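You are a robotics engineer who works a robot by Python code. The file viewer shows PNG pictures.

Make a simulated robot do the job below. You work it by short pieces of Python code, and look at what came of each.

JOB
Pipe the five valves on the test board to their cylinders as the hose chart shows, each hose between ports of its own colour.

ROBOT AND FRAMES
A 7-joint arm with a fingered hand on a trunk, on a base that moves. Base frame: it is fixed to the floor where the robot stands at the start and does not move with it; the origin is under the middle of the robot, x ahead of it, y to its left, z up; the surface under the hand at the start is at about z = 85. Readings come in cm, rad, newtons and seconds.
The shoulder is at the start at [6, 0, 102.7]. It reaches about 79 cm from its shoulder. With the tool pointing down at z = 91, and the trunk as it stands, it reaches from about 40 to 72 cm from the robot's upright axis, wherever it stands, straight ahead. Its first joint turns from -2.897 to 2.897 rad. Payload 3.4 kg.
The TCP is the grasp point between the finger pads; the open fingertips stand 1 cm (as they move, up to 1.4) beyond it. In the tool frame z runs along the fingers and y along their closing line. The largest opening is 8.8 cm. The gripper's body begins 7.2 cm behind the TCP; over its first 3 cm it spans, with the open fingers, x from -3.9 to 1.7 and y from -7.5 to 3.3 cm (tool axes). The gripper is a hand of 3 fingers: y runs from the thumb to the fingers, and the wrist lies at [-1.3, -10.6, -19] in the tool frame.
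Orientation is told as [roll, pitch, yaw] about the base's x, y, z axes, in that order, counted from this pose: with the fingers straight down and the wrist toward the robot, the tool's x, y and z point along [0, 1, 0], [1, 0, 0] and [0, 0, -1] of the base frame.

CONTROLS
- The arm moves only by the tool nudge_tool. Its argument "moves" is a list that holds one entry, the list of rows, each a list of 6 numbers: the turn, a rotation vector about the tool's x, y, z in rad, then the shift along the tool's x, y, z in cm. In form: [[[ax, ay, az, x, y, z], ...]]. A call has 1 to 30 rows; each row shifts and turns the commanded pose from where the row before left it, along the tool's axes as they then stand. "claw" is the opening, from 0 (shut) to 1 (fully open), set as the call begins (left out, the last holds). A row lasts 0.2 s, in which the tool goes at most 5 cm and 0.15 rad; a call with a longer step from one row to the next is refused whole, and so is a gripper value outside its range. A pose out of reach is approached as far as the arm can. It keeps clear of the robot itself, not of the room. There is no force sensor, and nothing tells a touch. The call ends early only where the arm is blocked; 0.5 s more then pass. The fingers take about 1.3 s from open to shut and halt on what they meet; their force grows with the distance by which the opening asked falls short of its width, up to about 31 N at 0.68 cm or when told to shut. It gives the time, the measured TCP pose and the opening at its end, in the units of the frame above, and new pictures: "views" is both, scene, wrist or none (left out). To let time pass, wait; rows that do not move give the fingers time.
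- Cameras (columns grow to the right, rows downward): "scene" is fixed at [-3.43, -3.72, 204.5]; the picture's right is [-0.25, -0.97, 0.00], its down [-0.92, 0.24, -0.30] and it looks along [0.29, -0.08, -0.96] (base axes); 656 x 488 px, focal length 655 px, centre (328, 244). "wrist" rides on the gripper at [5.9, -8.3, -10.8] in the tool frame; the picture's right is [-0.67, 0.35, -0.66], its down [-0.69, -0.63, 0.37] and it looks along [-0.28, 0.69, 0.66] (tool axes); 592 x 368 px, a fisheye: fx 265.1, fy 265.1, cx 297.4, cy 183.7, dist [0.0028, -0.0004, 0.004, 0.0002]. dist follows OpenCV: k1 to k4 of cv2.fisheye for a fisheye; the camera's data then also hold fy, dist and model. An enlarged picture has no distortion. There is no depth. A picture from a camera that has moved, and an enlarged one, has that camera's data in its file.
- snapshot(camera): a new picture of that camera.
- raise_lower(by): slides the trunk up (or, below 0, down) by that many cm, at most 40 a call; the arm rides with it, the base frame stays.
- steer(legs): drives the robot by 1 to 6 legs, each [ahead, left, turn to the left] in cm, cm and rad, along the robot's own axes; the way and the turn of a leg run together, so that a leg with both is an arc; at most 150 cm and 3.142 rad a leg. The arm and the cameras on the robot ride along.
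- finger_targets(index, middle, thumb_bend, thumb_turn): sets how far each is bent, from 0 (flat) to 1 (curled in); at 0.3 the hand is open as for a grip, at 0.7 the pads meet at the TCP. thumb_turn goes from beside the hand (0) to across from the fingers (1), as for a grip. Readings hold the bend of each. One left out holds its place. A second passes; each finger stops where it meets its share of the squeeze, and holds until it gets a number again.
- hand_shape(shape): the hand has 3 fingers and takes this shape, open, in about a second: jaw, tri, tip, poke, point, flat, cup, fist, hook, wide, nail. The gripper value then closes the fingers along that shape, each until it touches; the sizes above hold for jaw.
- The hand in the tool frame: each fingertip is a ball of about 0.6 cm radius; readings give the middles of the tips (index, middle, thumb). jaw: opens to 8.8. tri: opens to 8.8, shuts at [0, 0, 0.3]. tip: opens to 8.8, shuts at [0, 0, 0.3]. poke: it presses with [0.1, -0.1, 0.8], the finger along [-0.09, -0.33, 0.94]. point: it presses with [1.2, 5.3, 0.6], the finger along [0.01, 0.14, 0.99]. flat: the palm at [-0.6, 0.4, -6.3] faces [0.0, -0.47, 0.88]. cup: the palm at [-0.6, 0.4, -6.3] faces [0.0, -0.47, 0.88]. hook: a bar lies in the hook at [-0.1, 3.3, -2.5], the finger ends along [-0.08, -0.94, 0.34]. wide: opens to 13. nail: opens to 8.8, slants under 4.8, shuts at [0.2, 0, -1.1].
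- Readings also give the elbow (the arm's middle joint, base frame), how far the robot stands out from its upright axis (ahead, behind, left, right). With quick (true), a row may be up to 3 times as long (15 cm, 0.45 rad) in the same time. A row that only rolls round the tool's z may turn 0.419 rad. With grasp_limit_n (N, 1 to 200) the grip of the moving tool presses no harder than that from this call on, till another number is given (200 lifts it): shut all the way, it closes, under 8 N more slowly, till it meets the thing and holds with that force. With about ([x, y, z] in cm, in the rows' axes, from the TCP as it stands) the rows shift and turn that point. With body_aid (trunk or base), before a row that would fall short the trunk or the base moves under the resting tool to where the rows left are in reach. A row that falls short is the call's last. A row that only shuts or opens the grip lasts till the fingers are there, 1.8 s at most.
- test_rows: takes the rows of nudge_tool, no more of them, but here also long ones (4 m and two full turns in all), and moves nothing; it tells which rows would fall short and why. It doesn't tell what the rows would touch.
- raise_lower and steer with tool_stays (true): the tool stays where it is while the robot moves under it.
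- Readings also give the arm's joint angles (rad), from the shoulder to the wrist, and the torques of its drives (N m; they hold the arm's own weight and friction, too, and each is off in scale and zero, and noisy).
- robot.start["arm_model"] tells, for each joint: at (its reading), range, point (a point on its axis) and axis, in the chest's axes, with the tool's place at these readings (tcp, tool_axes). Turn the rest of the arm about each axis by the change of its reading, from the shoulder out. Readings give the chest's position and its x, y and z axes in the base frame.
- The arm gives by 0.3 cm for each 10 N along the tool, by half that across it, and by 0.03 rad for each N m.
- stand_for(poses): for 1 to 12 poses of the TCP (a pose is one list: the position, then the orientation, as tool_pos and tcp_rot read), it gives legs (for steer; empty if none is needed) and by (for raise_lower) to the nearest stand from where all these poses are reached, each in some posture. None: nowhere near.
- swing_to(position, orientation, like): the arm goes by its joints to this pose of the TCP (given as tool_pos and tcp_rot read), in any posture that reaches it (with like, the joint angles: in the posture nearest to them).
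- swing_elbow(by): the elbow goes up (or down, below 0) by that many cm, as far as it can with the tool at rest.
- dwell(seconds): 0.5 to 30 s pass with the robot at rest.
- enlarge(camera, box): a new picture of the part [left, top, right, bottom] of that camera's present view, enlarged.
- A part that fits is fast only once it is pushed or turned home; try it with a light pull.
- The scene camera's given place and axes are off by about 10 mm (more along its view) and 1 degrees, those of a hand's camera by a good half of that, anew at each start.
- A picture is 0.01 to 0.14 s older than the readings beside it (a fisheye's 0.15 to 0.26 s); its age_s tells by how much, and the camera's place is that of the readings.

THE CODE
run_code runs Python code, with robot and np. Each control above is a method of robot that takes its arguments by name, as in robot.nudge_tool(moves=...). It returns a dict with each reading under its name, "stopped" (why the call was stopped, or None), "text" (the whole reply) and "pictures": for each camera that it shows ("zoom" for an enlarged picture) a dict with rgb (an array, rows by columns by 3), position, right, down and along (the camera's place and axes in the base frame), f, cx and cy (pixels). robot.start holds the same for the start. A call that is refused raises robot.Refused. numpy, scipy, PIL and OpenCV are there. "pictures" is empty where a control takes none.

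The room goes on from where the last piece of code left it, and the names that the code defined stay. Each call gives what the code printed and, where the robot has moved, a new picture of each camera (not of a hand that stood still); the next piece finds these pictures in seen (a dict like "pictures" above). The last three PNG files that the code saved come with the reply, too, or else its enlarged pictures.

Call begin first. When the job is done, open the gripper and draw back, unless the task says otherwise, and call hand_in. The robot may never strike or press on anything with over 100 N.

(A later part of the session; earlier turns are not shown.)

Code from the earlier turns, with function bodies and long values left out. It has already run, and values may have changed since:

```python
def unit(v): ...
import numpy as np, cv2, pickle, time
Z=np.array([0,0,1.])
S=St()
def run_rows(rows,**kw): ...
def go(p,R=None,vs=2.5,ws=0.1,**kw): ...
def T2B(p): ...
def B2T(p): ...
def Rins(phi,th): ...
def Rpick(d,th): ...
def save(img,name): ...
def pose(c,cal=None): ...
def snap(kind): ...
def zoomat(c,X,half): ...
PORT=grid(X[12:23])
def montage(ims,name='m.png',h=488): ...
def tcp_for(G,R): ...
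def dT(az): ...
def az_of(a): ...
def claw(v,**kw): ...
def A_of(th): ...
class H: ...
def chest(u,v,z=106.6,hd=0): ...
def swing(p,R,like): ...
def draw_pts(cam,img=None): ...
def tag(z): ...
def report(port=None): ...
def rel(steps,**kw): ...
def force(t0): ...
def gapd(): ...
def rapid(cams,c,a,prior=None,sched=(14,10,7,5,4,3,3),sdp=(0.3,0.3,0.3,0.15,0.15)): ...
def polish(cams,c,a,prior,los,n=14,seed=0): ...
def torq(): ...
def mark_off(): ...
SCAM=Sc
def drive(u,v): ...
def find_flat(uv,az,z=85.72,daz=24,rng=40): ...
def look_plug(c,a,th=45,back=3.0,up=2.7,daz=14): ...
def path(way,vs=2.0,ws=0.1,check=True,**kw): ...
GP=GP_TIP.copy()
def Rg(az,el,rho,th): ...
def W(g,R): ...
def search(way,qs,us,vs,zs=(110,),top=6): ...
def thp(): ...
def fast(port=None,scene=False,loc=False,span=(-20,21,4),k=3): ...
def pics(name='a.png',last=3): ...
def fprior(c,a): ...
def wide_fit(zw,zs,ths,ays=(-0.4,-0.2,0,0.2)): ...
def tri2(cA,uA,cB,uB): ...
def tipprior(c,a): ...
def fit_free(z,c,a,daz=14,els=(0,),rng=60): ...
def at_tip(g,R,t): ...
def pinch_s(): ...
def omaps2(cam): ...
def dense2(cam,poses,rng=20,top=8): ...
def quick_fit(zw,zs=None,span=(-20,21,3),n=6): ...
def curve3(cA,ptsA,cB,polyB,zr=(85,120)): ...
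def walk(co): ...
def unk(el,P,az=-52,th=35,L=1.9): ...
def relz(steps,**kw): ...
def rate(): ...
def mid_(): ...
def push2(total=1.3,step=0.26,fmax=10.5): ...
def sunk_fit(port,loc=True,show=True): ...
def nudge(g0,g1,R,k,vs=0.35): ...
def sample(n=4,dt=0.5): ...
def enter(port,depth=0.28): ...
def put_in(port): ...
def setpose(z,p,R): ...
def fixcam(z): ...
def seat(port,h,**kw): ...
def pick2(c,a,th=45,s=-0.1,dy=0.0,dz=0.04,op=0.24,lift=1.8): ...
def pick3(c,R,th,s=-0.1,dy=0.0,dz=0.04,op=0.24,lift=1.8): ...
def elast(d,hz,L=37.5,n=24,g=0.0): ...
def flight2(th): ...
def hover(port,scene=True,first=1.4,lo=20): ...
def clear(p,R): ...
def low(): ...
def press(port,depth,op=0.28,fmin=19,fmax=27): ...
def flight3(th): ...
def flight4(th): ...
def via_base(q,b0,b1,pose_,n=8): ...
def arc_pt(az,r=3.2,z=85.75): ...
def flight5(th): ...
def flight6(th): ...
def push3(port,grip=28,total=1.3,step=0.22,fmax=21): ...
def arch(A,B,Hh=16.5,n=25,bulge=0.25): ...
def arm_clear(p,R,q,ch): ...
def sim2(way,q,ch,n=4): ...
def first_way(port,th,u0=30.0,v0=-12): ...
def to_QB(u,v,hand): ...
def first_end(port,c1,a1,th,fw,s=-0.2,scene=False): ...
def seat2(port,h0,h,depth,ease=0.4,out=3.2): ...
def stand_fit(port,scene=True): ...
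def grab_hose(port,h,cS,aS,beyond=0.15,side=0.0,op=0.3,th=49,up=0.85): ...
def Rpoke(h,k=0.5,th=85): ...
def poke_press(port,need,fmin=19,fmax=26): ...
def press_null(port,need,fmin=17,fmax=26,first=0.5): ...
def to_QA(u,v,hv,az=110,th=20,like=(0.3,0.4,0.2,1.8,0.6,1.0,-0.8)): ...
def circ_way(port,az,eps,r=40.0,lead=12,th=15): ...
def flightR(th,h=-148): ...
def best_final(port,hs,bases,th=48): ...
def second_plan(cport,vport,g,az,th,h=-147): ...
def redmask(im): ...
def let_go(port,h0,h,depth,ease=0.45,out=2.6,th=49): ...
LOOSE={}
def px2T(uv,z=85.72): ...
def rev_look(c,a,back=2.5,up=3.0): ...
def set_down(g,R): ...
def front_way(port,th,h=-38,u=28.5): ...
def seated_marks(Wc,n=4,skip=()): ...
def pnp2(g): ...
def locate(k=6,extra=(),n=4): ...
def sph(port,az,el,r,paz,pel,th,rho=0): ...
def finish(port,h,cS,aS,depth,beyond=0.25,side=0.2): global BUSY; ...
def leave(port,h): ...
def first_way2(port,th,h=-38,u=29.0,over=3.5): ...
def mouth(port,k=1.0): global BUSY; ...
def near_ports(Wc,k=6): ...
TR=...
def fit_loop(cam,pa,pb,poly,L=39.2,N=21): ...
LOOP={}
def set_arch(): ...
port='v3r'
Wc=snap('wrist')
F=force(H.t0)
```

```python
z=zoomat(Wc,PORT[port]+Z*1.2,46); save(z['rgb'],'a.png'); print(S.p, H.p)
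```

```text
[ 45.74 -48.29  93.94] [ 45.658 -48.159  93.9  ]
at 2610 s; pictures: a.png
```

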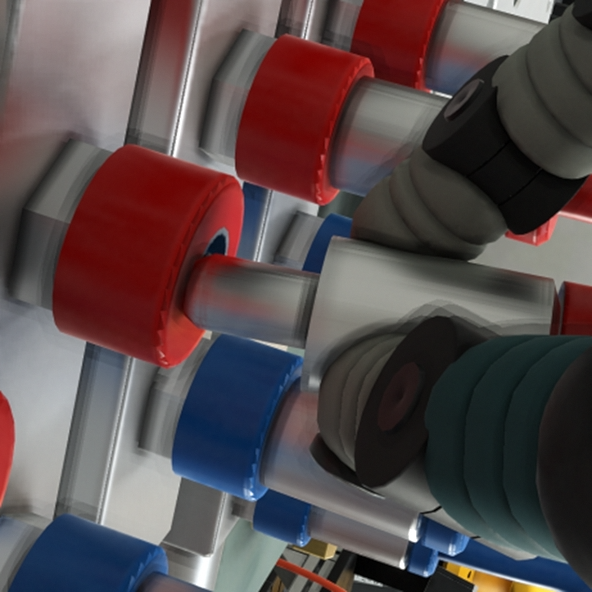

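```python
BUSY=set()
relz([(Z*0.6,np.zeros(3),0.3)]); run_rows([[0.]*6]); print(S.tips)
fast(port,loc=True,span=(-9,10,3),k=4); pinch_s(); pics(last=1)
```

```text
[[-0.09  0.94  0.39]
 [-0.68 -0.22 -4.92]
 [ 0.19 -0.95  0.32]]
  pnp v2r:0.7 v3r:0.6 v1r:0.4 v2b:0.1 v3b:0.4 true-read [0.   0.11 0.12]
t2611 score 0.87/0.00 th 33.3 ay 0.09 c [-0.223 -0.025  0.262] dtip 0.00 axis [ 0.154 -0.057 -0.986] tip-port [ 0.33  -0.036  0.212]
   hole shift [-0.063 -0.296] gap 1.91
pinch at s 0.28, plug outward by 0.07, gap 1.91
at 2611 s; pictures: scene, wrist, a.png
```

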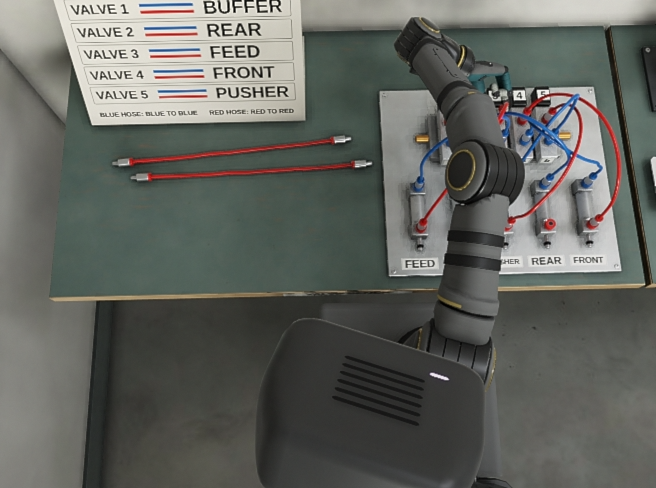

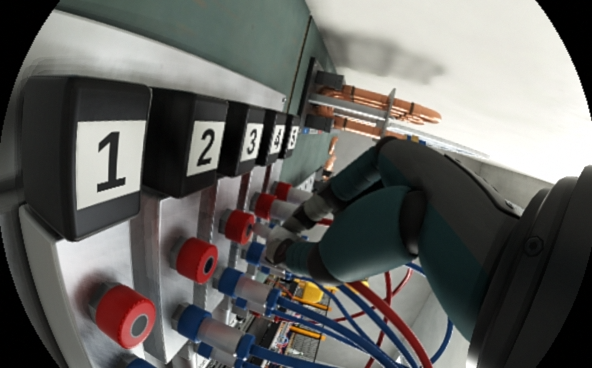

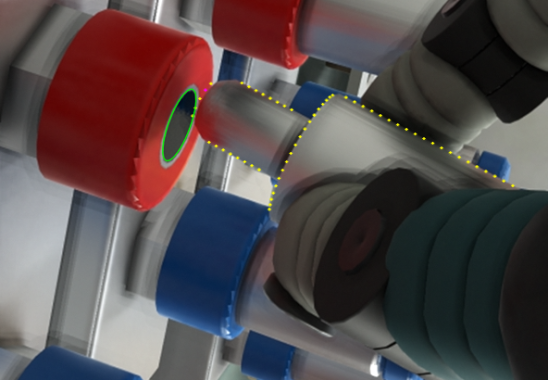

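```python
H.t0=torq(); BUSY={port}
relz([(T2B([-0.22,-0.14,-0.05]),np.zeros(3),0.2),(-Z*0.5,np.zeros(3),0.08)]); F=force(H.t0); print('force',np.round(F,1),gapd(),S.tips)
run_rows([[0.]*6]); print(np.round(force(H.t0),1),S.tips)
save(zoomat(Wc,PORT[port]+Z*1.2,46)['rgb'],'a.png')
```

```text
force [-0.7  1.1 -1.3] 1.7496856860590704 [[ 0.2   0.7   0.4 ]
 [-0.68 -0.22 -4.92]
 [-0.41 -0.93  0.22]]
[-1.  -0.5 -0.5] [[ 0.19  0.73  0.37]
 [-0.68 -0.22 -4.92]
 [-0.22 -1.12  0.33]]
at 2615 s; pictures: scene, wrist, a.png
```

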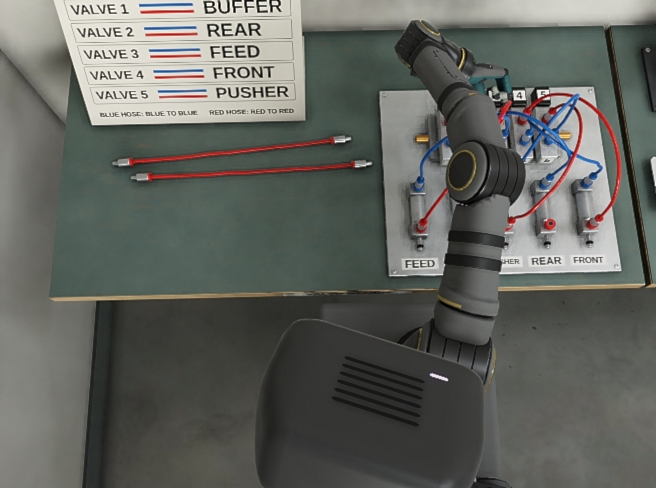

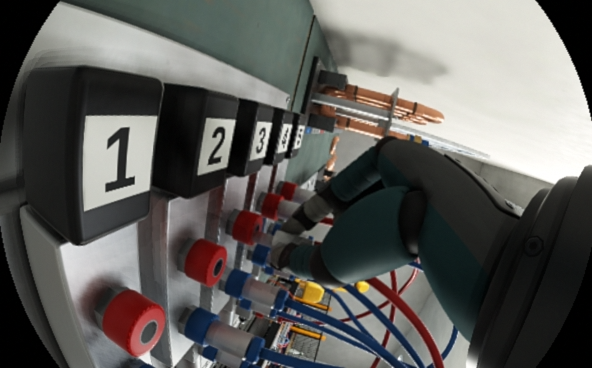

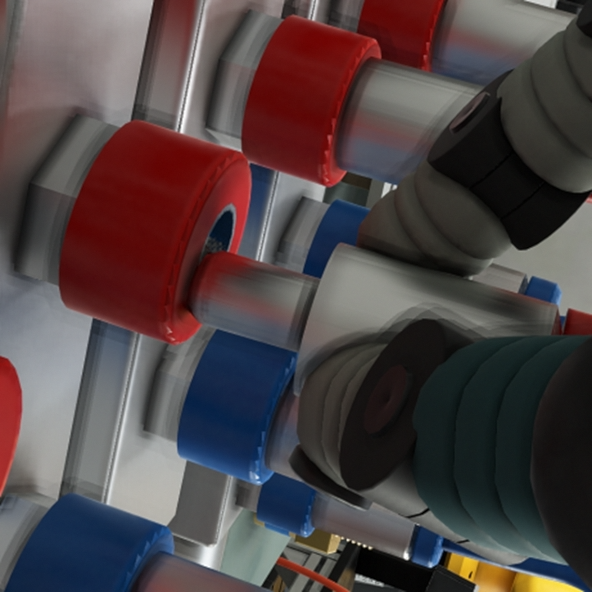

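```python
def free_fit(port,ths=range(22,51,4),loc=True):
    global BUSY
    Wc=snap('wrist'); z=zoomat(Wc,S.p+S.R@(GP+np.array([0.5,0,0.3])),46)
    if loc: locate(k=4,extra=[] if port in BUSY else [port]); mark_off(); H.dR=H.R@S.R.T
    else: H.p,H.R=S.p+H.off,H.dR@S.R
    zw=tag(fixcam(z)); H.t=S.r['time_s']; mid=mid_(); s0=(mid-H.c)@H.a; ln=unit(S.tips[0]-S.tips[2])
    poses=[(H.p+H.R@(mid-s0*A_of(t)),H.R@unit(A_of(t)+[0,-(A_of(t)@ln)*0.7+ay,0])) for t in ths for ay in (-0.1,0,0.1)]
    out=[rapid([zw],c,a,fprior,sched=(7,5,4,3,3)) for v,c,a in dense2(zw,poses,top=10,rng=26)]; c,a,v=max(out,key=lambda b:b[2])
    c,a,v=polish([zw],c,a,fprior,unit(c-pose(zw)[0]),n=16); rapid([zw],c,a,fprior,sched=(3,))
    H.C,H.A=c,a; H.c=H.R.T@(c-H.p); H.a=H.R.T@a; H.v=v; H.shots.append((zw,None,port,c.copy())); report(port); pinch_s()
free_fit(port); pics(last=1)
```

```text
pnp v1r:0.3 v2r:0.5 v2b:0.5 v3b:1.4 true-read [0.1  0.12 0.05]
t2615 score 0.77/0.00 th 37.2 ay -0.11 c [-0.435 -0.131  0.048] dtip 0.00 axis [-0.016  0.085 -0.996] tip-port [-0.257  0.271 -0.051]
pinch at s 0.52, plug outward by 0.01, gap 1.90
at 2615 s; pictures: a.png
```

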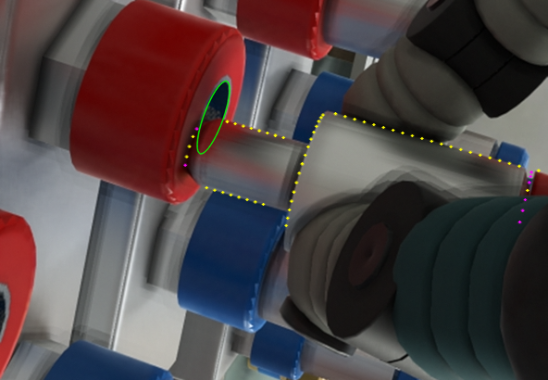

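```python
ims=[]
for i in range(2):
    relz([(T2B([0.13,-0.14,-0.01]),np.zeros(3),0.1)]); print(np.round(force(H.t0),1),S.tips[[0,2]].ravel(),np.round(B2T(S.p),2))
    ims.append(zoomat(Wc,PORT[port]+Z*1.2,46)['rgb'][100:450,40:440])
montage(ims,'a.png',450)
```

```text
[ 1.7 -0.8 -0.8] [ 0.23  0.83  0.46 -0.01 -1.11  0.29] [ 54.63 -38.08  93.82]
[ 1.  -0.3  0.1] [ 0.23  0.83  0.46 -0.21 -0.96  0.32] [ 54.64 -38.23  93.76]
at 2617 s; pictures: scene, wrist, a.png
```

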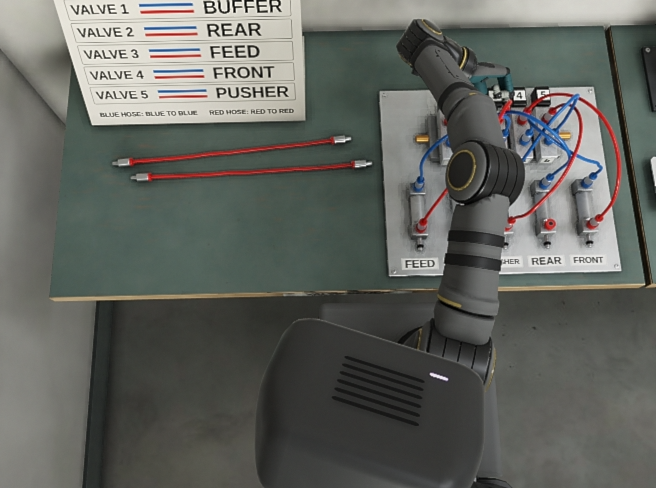

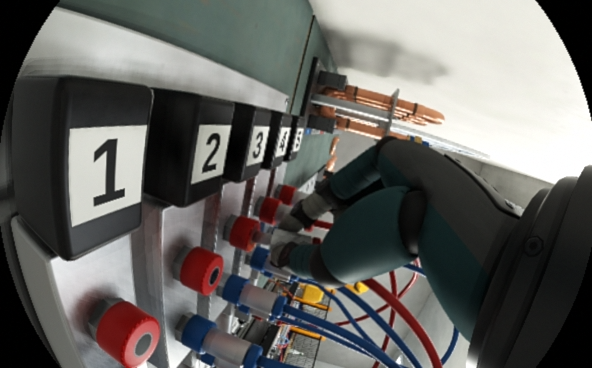

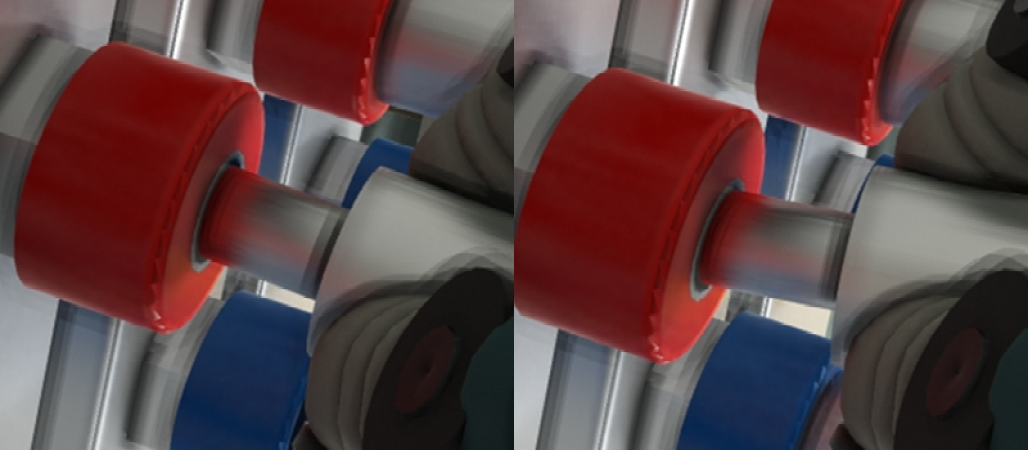

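```python
rel([(T2B([-0.12,0.08,-0.15]),np.zeros(3),0.15)])
push2(total=1.3); sunk_fit(port); pics(last=1); print(S.tips)
```

```text
push 0.23/2/0.04 0.30/5/0.10 0.46/7/0.11 0.67/10/0.11 0.81/11/0.14
  pnp fallback: few marks ['v2r']
sunk: score 0.65 depth 0.74 tilt [-0.03  0.06 -1.  ] tip [ 0.08 -0.03 -0.74] pinch-port [ 0.11 -0.15  0.86]
pinch at s 0.65, plug outward by -0.03, gap 1.84
[[ 0.11  0.81  0.44]
 [-0.68 -0.22 -4.92]
 [-0.34 -0.96  0.19]]
at 2622 s; pictures: scene, wrist, a.png
```

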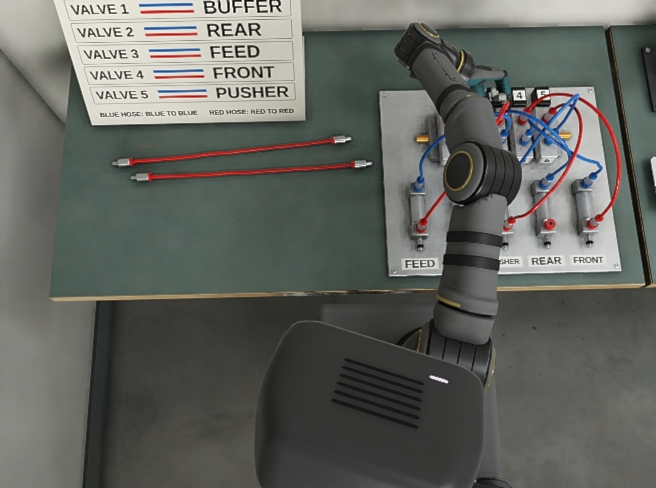

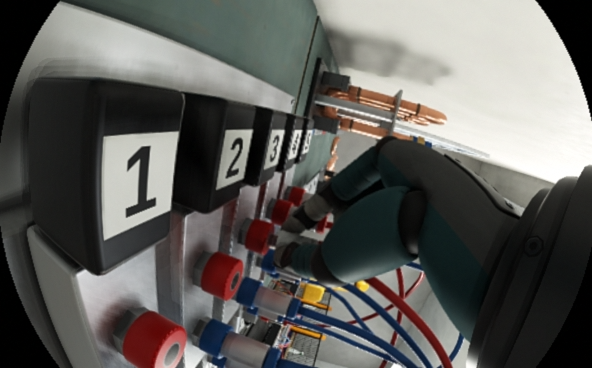

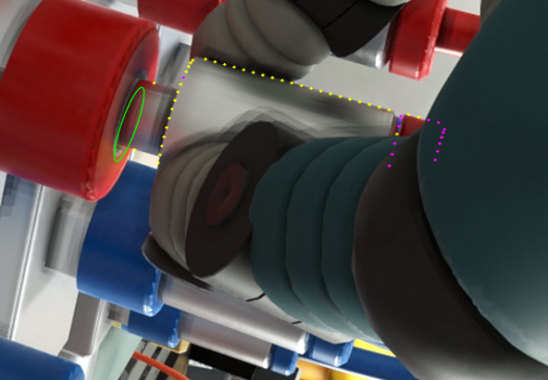

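```python
h0=az_of(S.R[:,2]); h=-140
rel([(Z*0.45,np.zeros(3),0.25)]); claw(0.28,grasp_limit_n=200)
go(S.p-dT(h0)*1.6+Z*1.0,S.R,vs=0.6)
R=Rins(h,49); path([(tcp_for(PORT[port]+Z*(3.25+0.85)-dT(h)*2.4,R),R)],vs=1.0,ws=0.1)
cS,aS,v=stand_fit(port,scene=False)
montage([snap('wrist')['rgb'],draw_pts(H.shots[-1][0]),zoomat(SCAM,PORT[port]+Z*3,50)['rgb']],'a.png',420)
```

```text
pnp v1r:0.1 v2r:0.2 v2b:0.1 v3b:0.4 true-read [-0.07  0.06  0.05]
standing: score 0.83/0.00 depth 0.76 axis [ 0.02  0.04 -1.  ] collar top [-0.04 -0.12  3.15]
at 2626 s; pictures: scene, wrist, a.png
```

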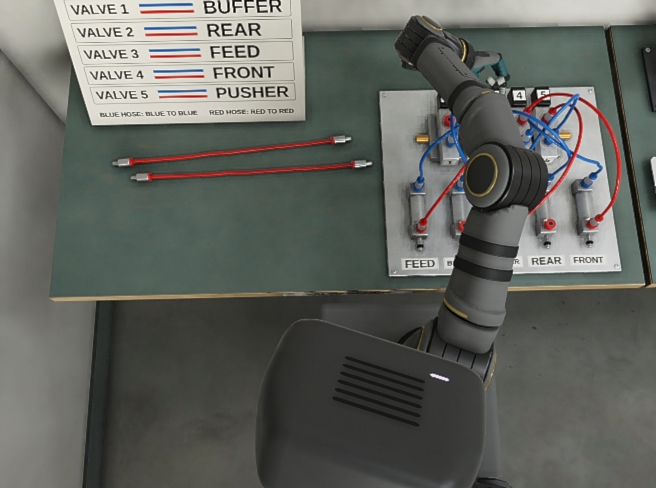

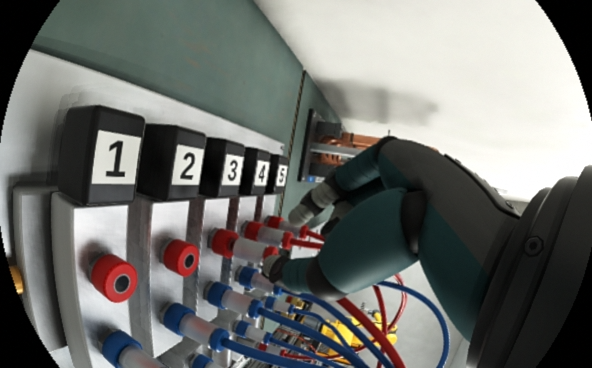

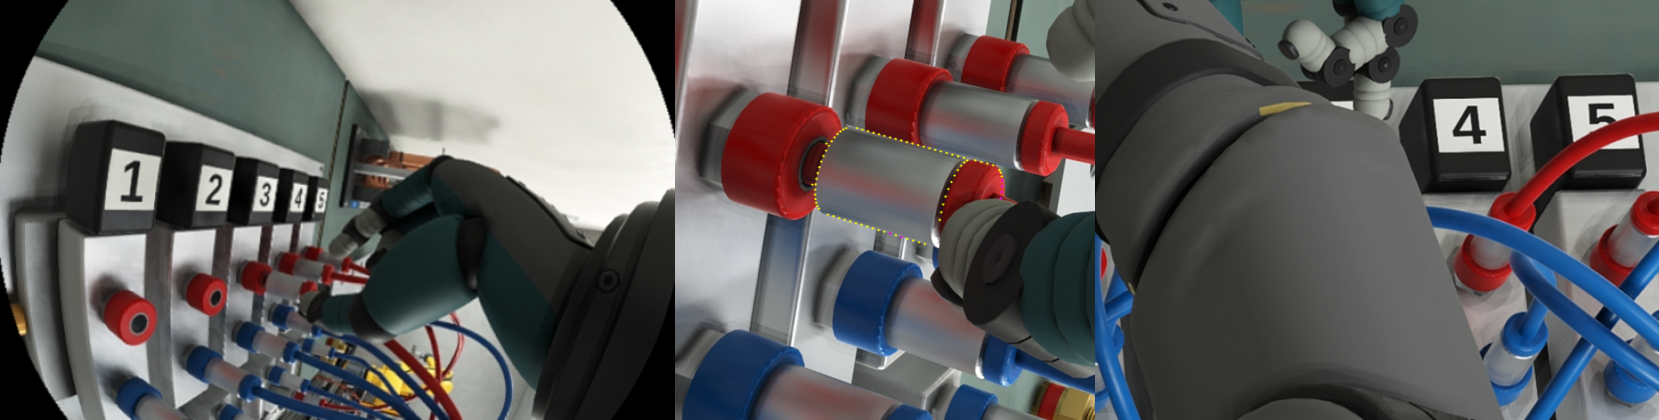

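```python
d=finish(port,h,cS,aS,0.74,beyond=0.28,side=-0.08)
```

```text
pnp v2r:0.1 v2b:0.3 v3b:0.5 v4b:0.2 true-read [0.15 0.08 0.09]
closed: gap 1.21 mid [-0.015 -0.195  0.37 ] rel port [-0.51 -0.16  3.96]
press: gap 1.18 0.11/7(-1,-0) 0.26/10(-1,-0) 0.38/11(-1,1) 0.42/14(-1,2) 0.80/11(-2,2) 0.82/13(-1,2) 0.91/17(-3,3)
  pnp v1r:0.6 v2r:0.7 v2b:1.3 v3b:1.9 true-read [-0.14 -0.02 -0.  ]
depth 1.2036434083555037 0.47144894526547576
at 2640 s; pictures: scene, wrist, a.png
```

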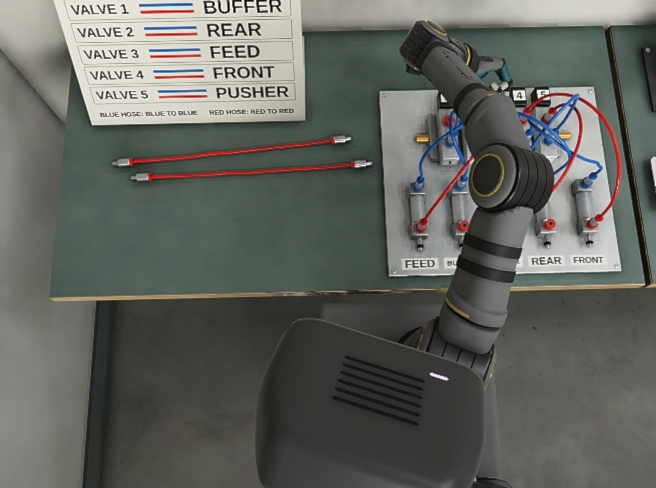

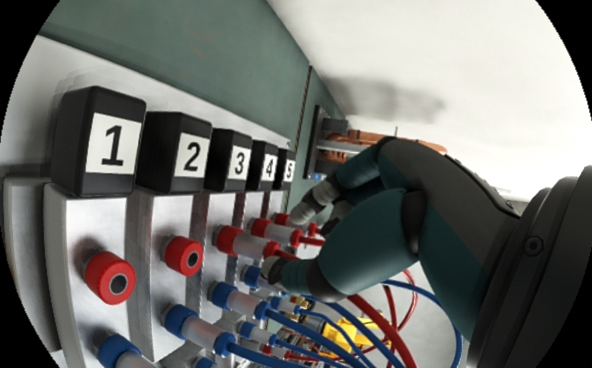

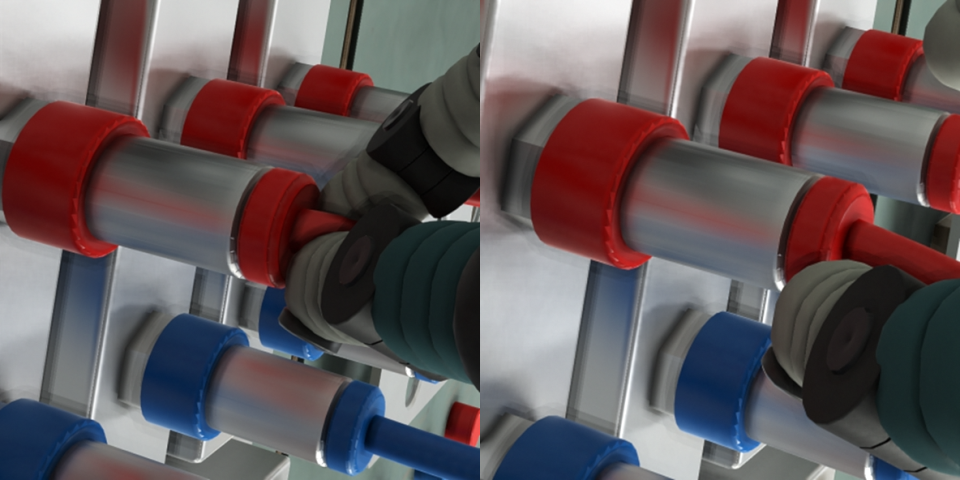

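```python
leave(port,h); print(S.q)
claw(0.24,grasp_limit_n=200)
b=B2T(S.cp); drive(-44,b[1])
zb=zoomat(SCAM,T2B((45,-37,101)),110); save(zb['rgb'],'b.png')
H.col='r'
for n,uv,az in (('r2R',(48.3,-12.1),-85),('r2L',(46.6,29.9),92),('r1R',(53.6,-8.2),-84),('r1L',(49.7,33.7),95)):
    print(n,end=' '); c,a,zs,v=find_flat(uv,az); LOOSE[n]=(c,a)
```

```text
[ 57.7 -35.4  98. ] q [ 0.29  0.99  0.64  1.12  1.72 -1.59 -2.05] err 0.00 fore 3.2 hand 6.7 chart 9.0
[ 60.  -35.9 108.3] q [ 0.48  0.77  0.8   1.09  1.93 -1.47 -1.91] err 0.00 fore 5.5 hand 7.7 chart 9.0
[ 57.9 -34.9 120.3] q [ 0.75  0.52  1.04  1.14  2.12 -1.41 -1.92] err 0.00 fore 9.0 hand 9.0 chart 9.0
[ 0.75   0.52   1.054  1.138  2.107 -1.415 -1.913]
r2R plug [ 48.313 -12.07   85.72 ] az -85.8 score 0.53
r2L plug [46.597 29.941 85.72 ] az 91.7 score 0.64
r1R plug [53.565 -8.205 85.72 ] az -84.4 score 0.53
r1L plug [49.724 33.664 85.72 ] az 94.9 score 0.62
at 2648 s; pictures: scene, wrist, b.png
```

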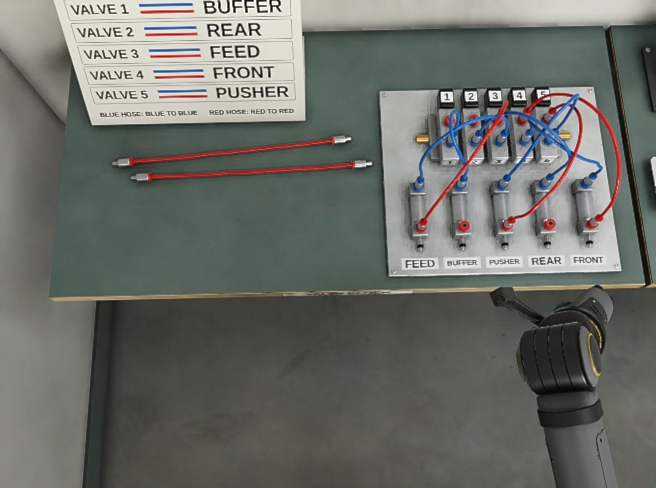

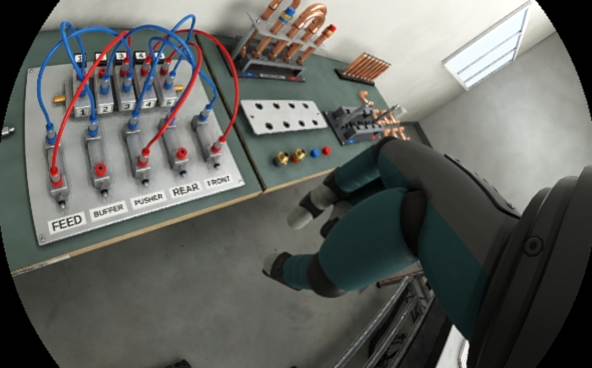

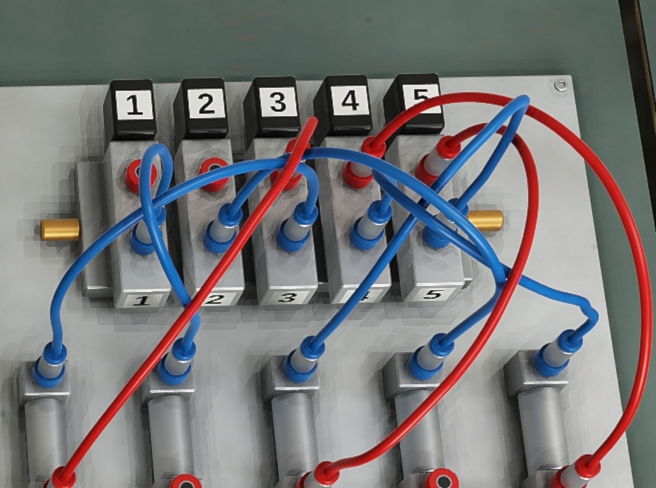

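```python
TR[('v1b','c2b')]=[(152,208),(162,185),(168,162),(162,148),(150,152),(145,180),(148,215),(162,250),(182,290),(196,320),(192,338),(184,345)]
TR[('v3b','c1b')]=[(306,210),(315,195),(315,178),(300,167),(265,162),(225,169),(180,188),(130,216),(90,248),(63,285),(56,320),(55,350)]
TR[('v2b','c4b')]=[(230,212),(243,192),(265,170),(290,157),(320,151),(360,160),(405,183),(450,218),(485,255),(501,282),(490,303),(462,326),(440,342)]
TR[('v4b','c5b')]=[(380,208),(386,195),(378,176),(395,192),(440,228),(480,258),(520,280),(560,295),(588,303),(595,318),(580,332),(568,342)]
TR[('v3r','c1r')]=[(299,146),(308,132),(314,121),(300,150),(270,195),(230,255),(185,320),(135,385),(90,445),(62,475)]
for k,poly in TR.items():
    Y=fit_loop(zb,k[0],k[1],poly); LOOP[k]=Y; T=np.array([B2T(y) for y in Y])
    print(k,'top',np.round(T[T[:,2].argmax()],1),' | ',' '.join('(%.0f,%.0f,%.0f)'%tuple(p) for p in T[2:-1:2]))
set_arch()
th=46
def valve_first_way(g,az):
    return [W((g[0]-1,g[1]+3,88.5),Rg(az,0,0,th)),W((g[0],g[1],85.8),Rg(az,0,0,th)),W((46,-14,91),Rg(-58,-6,5,th)),W((53,-23,97),Rg(-55,-20,40,th)),W((55.5,-31,99),Rg(-60,-50,80,th)),W((54.8,-33.3,96.2),Rins(-143,th+3))]
QC=[0.1,0.8,0.0,1.5,2.4,-1.3,0.6]
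for g,az in (((42,-8.5),-75),((38,-8.5),-95)):
    w=valve_first_way(g,az); print(g,az,[round(float(clear(*x)),1) for x in w])
    search(w,[QC],(-4,1.8),(-22,-16,-10,-4),top=4)
```

```text
('v1b', 'c2b') top [ 42.7 -25.1 109.7]  |  (50,-28,99) (50,-28,103) (49,-27,106) (46,-25,109) (43,-25,110) (40,-27,108) (39,-28,105) (40,-29,101) (41,-30,97)
('v3b', 'c1b') top [ 45.3 -28.2 109.1]  |  (50,-37,99) (49,-36,102) (48,-34,106) (47,-32,108) (45,-28,109) (44,-25,108) (43,-22,105) (42,-22,101) (42,-22,97)
('v2b', 'c4b') top [ 43.8 -39.5 109.5]  |  (50,-33,99) (49,-34,102) (48,-35,106) (46,-37,109) (44,-40,109) (42,-43,108) (41,-45,105) (41,-46,101) (42,-46,97)
('v5b', 'c3b') top [ 46.4 -42.3 109.9]  |  (50,-48,99) (51,-48,103) (51,-47,106) (49,-45,109) (46,-42,110) (44,-40,108) (42,-39,105) (42,-38,101) (42,-38,97)
('v4b', 'c5b') top [ 40.5 -43.4 107.8]  |  (50,-41,98) (49,-40,102) (46,-40,105) (43,-41,107) (41,-43,108) (39,-47,107) (40,-50,104) (40,-52,101) (41,-53,97)
('v5r', 'c3r') top [ 41.7 -45.6 107.3]  |  (53,-47,99) (51,-47,102) (49,-47,105) (45,-47,107) (42,-46,107) (38,-44,106) (36,-42,104) (34,-41,101) (34,-39,97)
('v4r', 'c5r') top [ 47.3 -49.9 106.8]  |  (54,-43,99) (53,-45,102) (52,-47,105) (49,-49,107) (46,-51,107) (42,-52,106) (39,-53,104) (36,-54,101) (35,-54,97)
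('v3r', 'c1r') top [ 44.9 -31.9 106.2]  |  (54,-38,99) (52,-37,102) (50,-35,105) (46,-33,106) (43,-31,106) (40,-29,105) (38,-26,103) (36,-24,101) (34,-23,97)
(42, -8.5) -75 [9.0, 7.7, 8.6, -0.9, 4.3, 9.0]
margin 0.22 base (1,-4,110) posture 0 elbow z 119 [-0.21  0.87  0.2   1.68  2.49 -1.55  0.78] [ 0.41  0.93  0.24  1.15  1.92 -1.22 -2.19]
margin 0.11 base (1,-10,110) posture 0 elbow z 120 [-0.3   0.94  0.26  1.54  2.55 -1.66  0.84] [ 0.3   0.87  0.24  1.24  1.95 -1.28 -2.09]
margin 0.01 base (1,-16,110) posture 0 elbow z 119 [-0.4   1.05  0.3   1.35  2.6  -1.77  0.89] [ 0.19  0.85  0.24  1.28  2.   -1.36 -2.02]
(38, -8.5) -95 [7.9, 6.3, 8.6, -0.9, 4.3, 9.0]
margin 0.20 base (1,-4,110) posture 0 elbow z 119 [-0.12  0.88  0.22  1.66  2.7  -1.61  0.93] [ 0.43  0.93  0.27  1.15  1.9  -1.23 -2.19]
margin 0.09 base (1,-10,110) posture 0 elbow z 120 [-0.21  0.94  0.27  1.55  2.77 -1.68  1.02] [ 0.32  0.88  0.27  1.24  1.93 -1.3  -2.09]
margin 0.00 base (1,-16,110) posture 0 elbow z 118 [-0.32  1.03  0.32  1.38  2.83 -1.77  1.11] [ 0.19  0.85  0.24  1.28  1.99 -1.36 -2.01]
at 2648 s; pictures: none, as the robot has not moved
```

```python
to_QA(-13,2,-6,az=100,th=0,like=(0.5,0.6,0.2,1.5,0.6,0.8,-1.2))
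c,a=LOOSE['r2R']; R=Rg(az_of(a)+180,0,0,0)
path([(tcp_for(c+Z*10+1.0*a,R),R)],vs=2.5)
c1,a1,v=rev_look(c,a,back=1.8,up=3.2); print(S.q)
```

```text
swing q [ 0.641 -0.026  0.302  2.105  0.618  0.571 -0.976] elbow [-35.484   1.016 136.1  ]
wrist fit [ 48.428 -12.071  85.723] az -85.9 score 0.63 shift [ 0.115 -0.001  0.004]
[ 0.518  0.864  0.232  1.386  0.386  0.353 -0.838]
at 2659 s; pictures: scene, wrist, a.png
```

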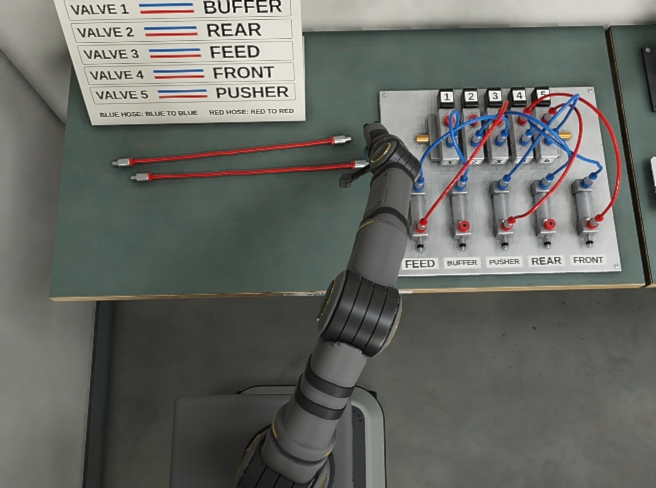

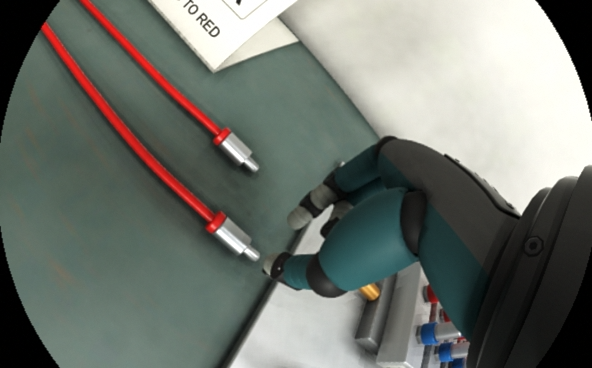

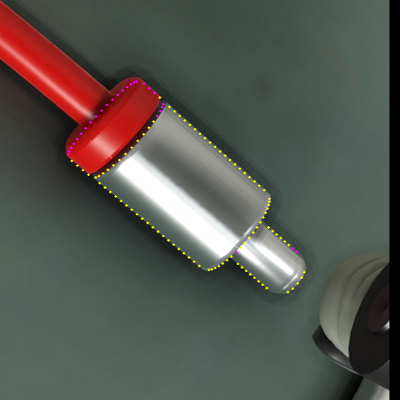

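```python
ok=pick3(c1,Rg(az_of(a1)+180,0,0,0),0,s=0.0); print(ok)
if ok:
    path([W((47.5,-11,87.5),Rg(78,0,0,0))],vs=1.5,ws=0.1); print(S.q)
    b=B2T(S.cp); drive(b[0]-9,b[1])
    path([W((38.5,-10,87.5),Rg(68,0,0,0))],vs=1.5,ws=0.1); print(S.q)
    b=B2T(S.cp); drive(b[0]-7.5,b[1]); print(B2T(S.p),gapd())
    set_down((31,-10),Rg(68,0,0,0)); print(S.q)
```

```text
pick err [ 0.01 -0.11  0.13] tip gaps 2.28 2.28 2.13 mid [0.065 0.025 0.3  ]
True
[ 0.199  0.785 -0.061  1.56   0.456  0.168 -0.459]
[-0.087  0.803 -0.351  1.587  0.501  0.173 -0.188]
[31.011 -9.799 87.77 ] 1.9813379318026494
[-0.129  0.74  -0.414  1.587  0.473  0.248 -0.155]
at 2675 s; pictures: scene, wrist
```

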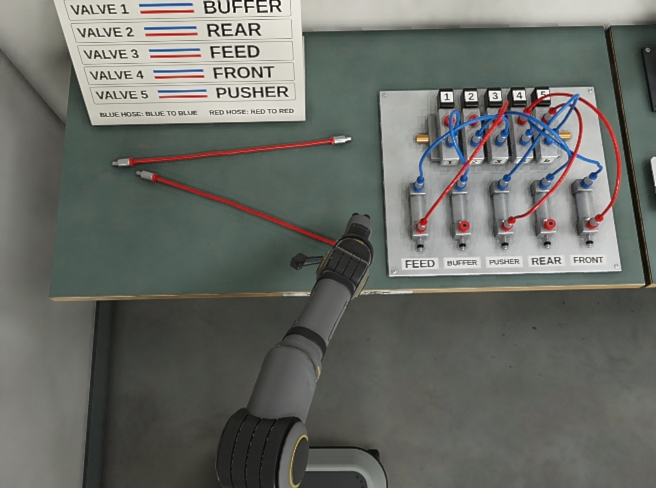

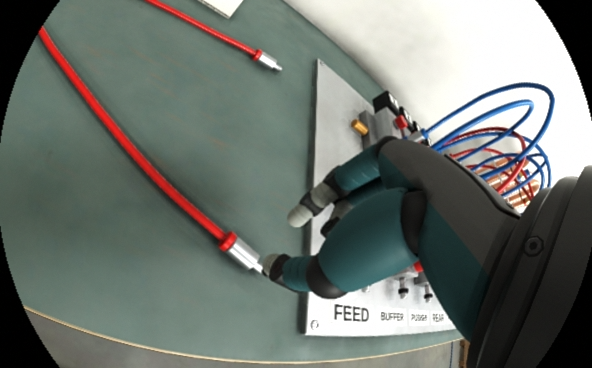

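```python
c,a=LOOSE['r1R']; R=Rg(az_of(a)+180,0,0,0)
path([W((33,-9,96),R)],vs=2,ws=0.12); print(S.q)
drive(-8,2)
c1,a1,v=rev_look(c,a,back=1.8,up=3.2); print(S.q)
if v>0.55:
    ok=pick3(c1,Rg(az_of(a1)+180,0,0,0),0,s=0.0); print(ok)
    if ok:
        path([W((52.5,-8.2,87.5),Rg(88,0,0,0))],vs=1.5,ws=0.1)
        b=B2T(S.cp); drive(b[0]-11.5,b[1]); print(B2T(S.p),gapd())
        set_down((41,-8.2),Rg(88,0,0,0)); print(S.q)
```

```text
[ 0.279  0.688  0.033  1.414  0.463  0.466 -0.733]
wrist fit [53.56  -8.325 85.718] az -84.7 score 0.72 shift [-0.005 -0.119 -0.002]
[ 0.389  0.822  0.147  1.449  0.51   0.312 -0.881]
pick err [-0.06  0.01  0.04] tip gaps 2.11 2.03 1.92 mid [ 0.06  -0.11   0.385]
True
[40.984 -8.339 87.8  ] 2.0257097521609553
[ 0.229  0.703  0.     1.574  0.52   0.265 -0.67 ]
at 2692 s; pictures: scene, wrist, a.png
```

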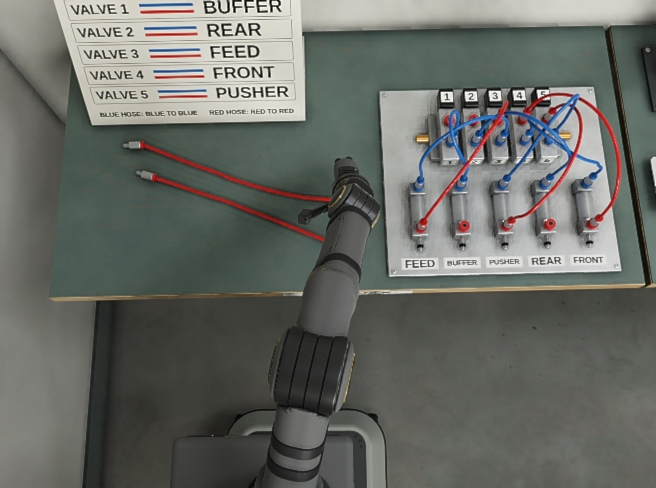

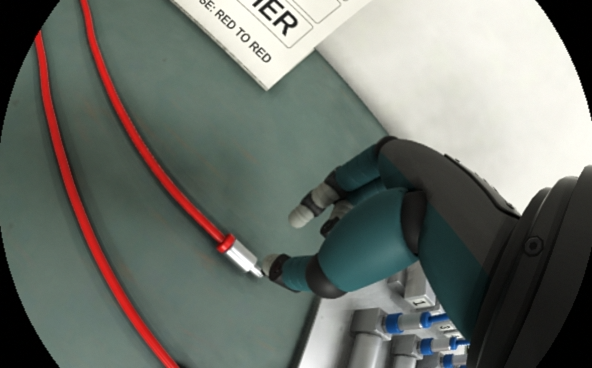

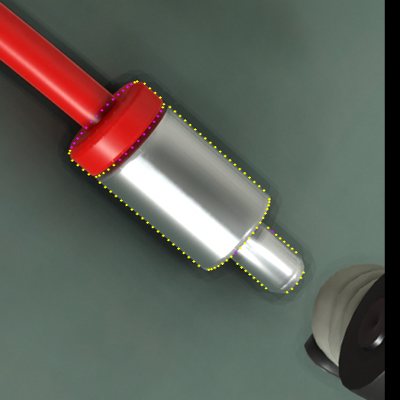

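```python
go(S.p+Z*12,S.R,vs=3)
b=B2T(S.cp); drive(-45,b[1])
H.col='r'; c,a,zs,v=find_flat((41,-8.2),-92); LOOSE['r1R']=(c,a)
c2,a2,zs,v=find_flat((31,-10),-112); LOOSE['r2R']=(c2,a2)
g=B2T(c); az=az_of(a); th=46
def valve_first_way(g,az):
    return [W((g[0],g[1]+3,88.5),Rg(az,0,0,th)),W((g[0],g[1],85.8),Rg(az,0,0,th)),W((43.5,-12,89),Rg(-75,-3,0,th)),W((48,-17,93.5),Rg(-55,-8,3,th)),W((53.5,-24,97.5),Rg(-52,-18,15,th)),W((56,-31,99),Rg(-52,-40,50,th)),W((55.5,-33,97.5),Rg(-60,-68,92,th)),W((54.5,-33.3,96.0),Rins(-143,th+3))]
w=valve_first_way(g,az); print([round(float(clear(*x)),1) for x in w])
out=search(w,[QC],(-2,1.8),(-8,-4,0,4),top=4)
sim2(w,out[0][6],chest(out[0][1],out[0][2],110))
```

```text
plug [41.008 -8.103 85.72 ] az -95.3 score 0.58
plug [31.141 -9.987 85.72 ] az -112.3 score 0.72
[3.8, 3.2, 6.9, 8.4, 3.6, 5.7, 8.0, 9.0]
margin 0.31 base (1,4,110) posture 0 elbow z 115 [-0.    0.94  0.14  1.52  2.59 -1.62  0.76] [ 0.58  1.06  0.34  0.93  1.82 -1.18 -2.34]
margin 0.27 base (1,0,110) posture 0 elbow z 117 [-0.06  0.96  0.17  1.49  2.64 -1.66  0.82] [ 0.53  0.99  0.34  1.07  1.83 -1.21 -2.25]
margin 0.23 base (1,-4,110) posture 0 elbow z 118 [-0.12  0.99  0.21  1.43  2.68 -1.71  0.88] [ 0.47  0.93  0.33  1.17  1.84 -1.25 -2.16]
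margin 0.20 base (1,-8,110) posture 0 elbow z 119 [-0.19  1.03  0.24  1.36  2.72 -1.77  0.94] [ 0.4   0.89  0.34  1.24  1.86 -1.29 -2.1 ]
[41.  -4.9 88.7] q [ 0.12  0.96  0.3   1.52  2.49 -1.67  0.83] err 0.00 fore 9.0 hand 9.0 chart 3.8
[41.  -7.9 86. ] q [ 0.24  1.05  0.36  1.5   2.38 -1.65  0.84] err 0.00 fore 9.0 hand 9.0 chart 3.2
[ 43.4 -11.8  89.2] q [ 0.32  0.87  0.41  1.7   2.13 -1.52  0.61] err 0.00 fore 9.0 hand 9.0 chart 6.9
[ 47.9 -16.8  93.7] q [ 0.43  0.72  0.41  1.74  1.94 -1.39  0.2 ] err 0.00 fore 9.0 hand 4.7 chart 8.4
[ 53.4 -23.8  97.7] q [ 0.44  0.91  0.36  1.24  1.89 -1.54 -0.41] err 0.00 fore 9.0 hand 3.1 chart 3.6
[ 56.  -30.8  99.2] q [ 0.36  1.25  0.2   0.65  1.69 -1.59 -1.33] err 0.00 fore 9.0 hand 2.0 chart 5.7
[ 55.6 -32.8  97.7] q [ 0.43  1.08  0.18  1.02  1.57 -1.27 -1.87] err 0.00 fore 9.0 hand 4.1 chart 8.0
[ 54.6 -33.2  96.2] q [ 0.59  1.07  0.38  0.93  1.79 -1.19 -2.34] err 0.00 fore 7.0 hand 3.5 chart 9.0
at 2696 s; pictures: scene, wrist, 4725_zoom.png, 4726_zoom.png
```

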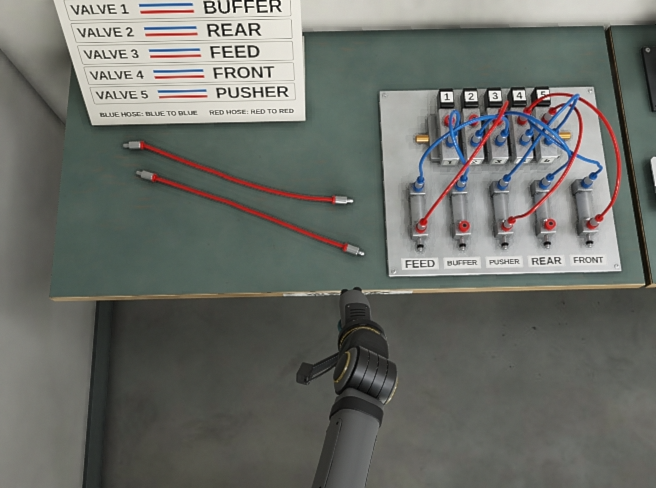

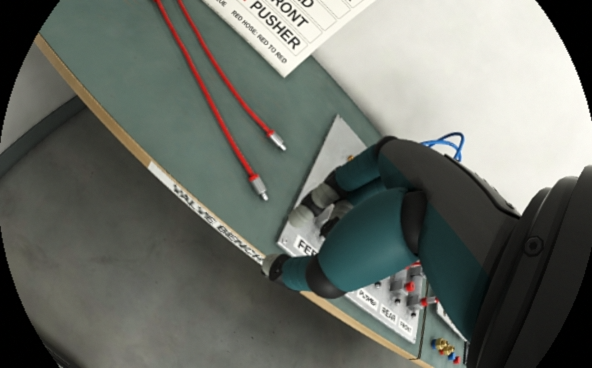

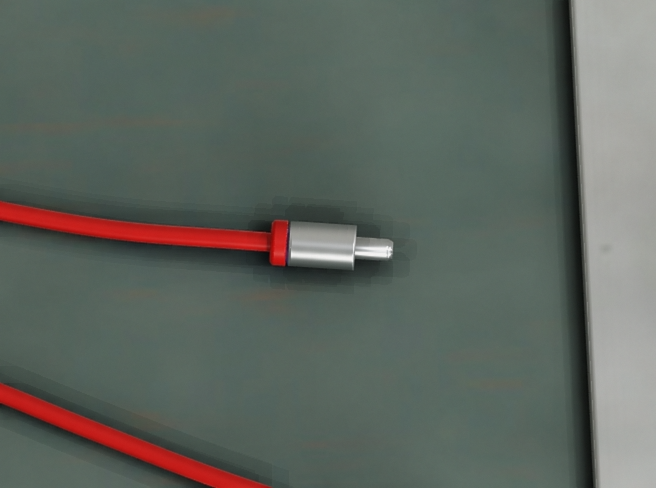

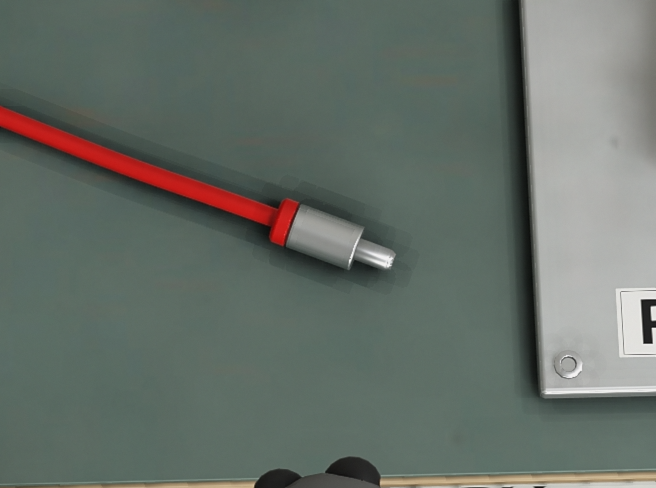

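```python
b=B2T(S.cp)
swing(T2B([b[0]+38,-6,102]),Rg(-92,0,0,th),[0.05,0.6,0.2,1.6,2.5,-1.65,0.8])
drive(1.8,2); print(B2T(S.p),B2T(S.cp),clear(S.p,S.R))
R=Rpick(a,th); path([(tcp_for(c+Z*7-2.5*a,R),R)],vs=2,ws=0.1)
c1,a1,v=look_plug(c,a,th=th); print(S.q); save(H.look,'a.png')
```

```text
swing q [ 0.023  0.571  0.234  1.658  2.581 -1.836  0.653] elbow [-22.016   1.896 130.05 ]
[ 40.232  -5.983 101.95 ] [  2.129   1.972 110.04 ] 8.293315188108362
wrist fit [40.982 -8.035 85.717] az -95.3 score 0.88 shift [-0.025  0.067 -0.002]
[-0.014  0.951  0.204  1.511  2.592 -1.649  0.819]
at 2705 s; pictures: scene, wrist, a.png
```

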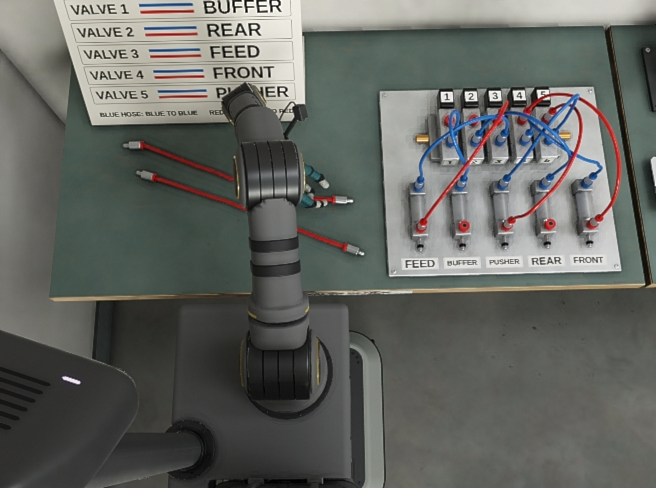

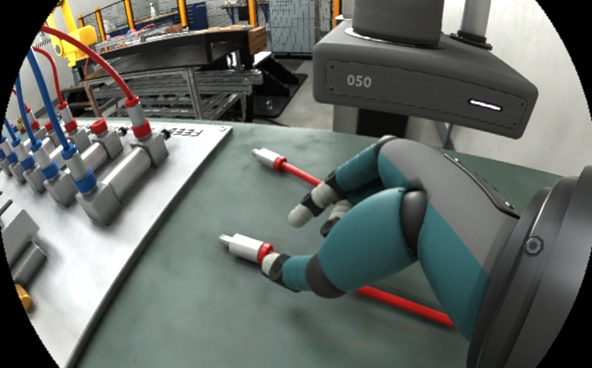

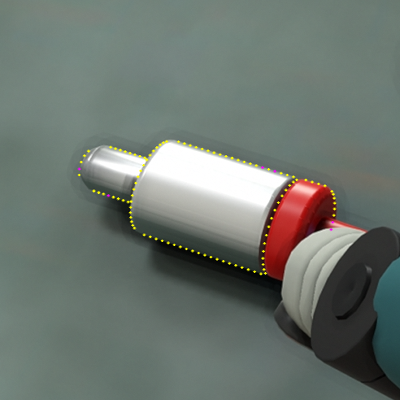

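```python
H.shots=[]; port='v2r'
ok=pick2(c1,a1,th,s=-0.25); print(ok)
if ok:
    w=[W((43.5,-12,89),Rg(-80,-2,0,th)),W((48.5,-17,93.5),Rg(-62,-5,5,th)),W((53.5,-24.5,97.5),Rg(-56,-10,20,th))]
    path(w,vs=2.3,ws=0.12)
    fast(span=(-15,16,3)); pinch_s(); print(S.q)
    save(draw_pts(H.zw),'a.png')
```

```text
pick err [0.03 0.02 0.  ] tip gaps 2.27 2.16 2.16 mid [0.085 0.04  0.435]
True
t2713 score 0.78/0.00 th 39.4 ay 0.06 c [0.304 0.053 0.334] dtip 0.00 axis [ 0.538 -0.841 -0.051]
pinch at s -0.18, plug outward by -0.12, gap 2.23
[ 0.18   0.935  0.079  1.237  1.998 -1.546 -0.283]
at 2713 s; pictures: scene, wrist, a.png
```

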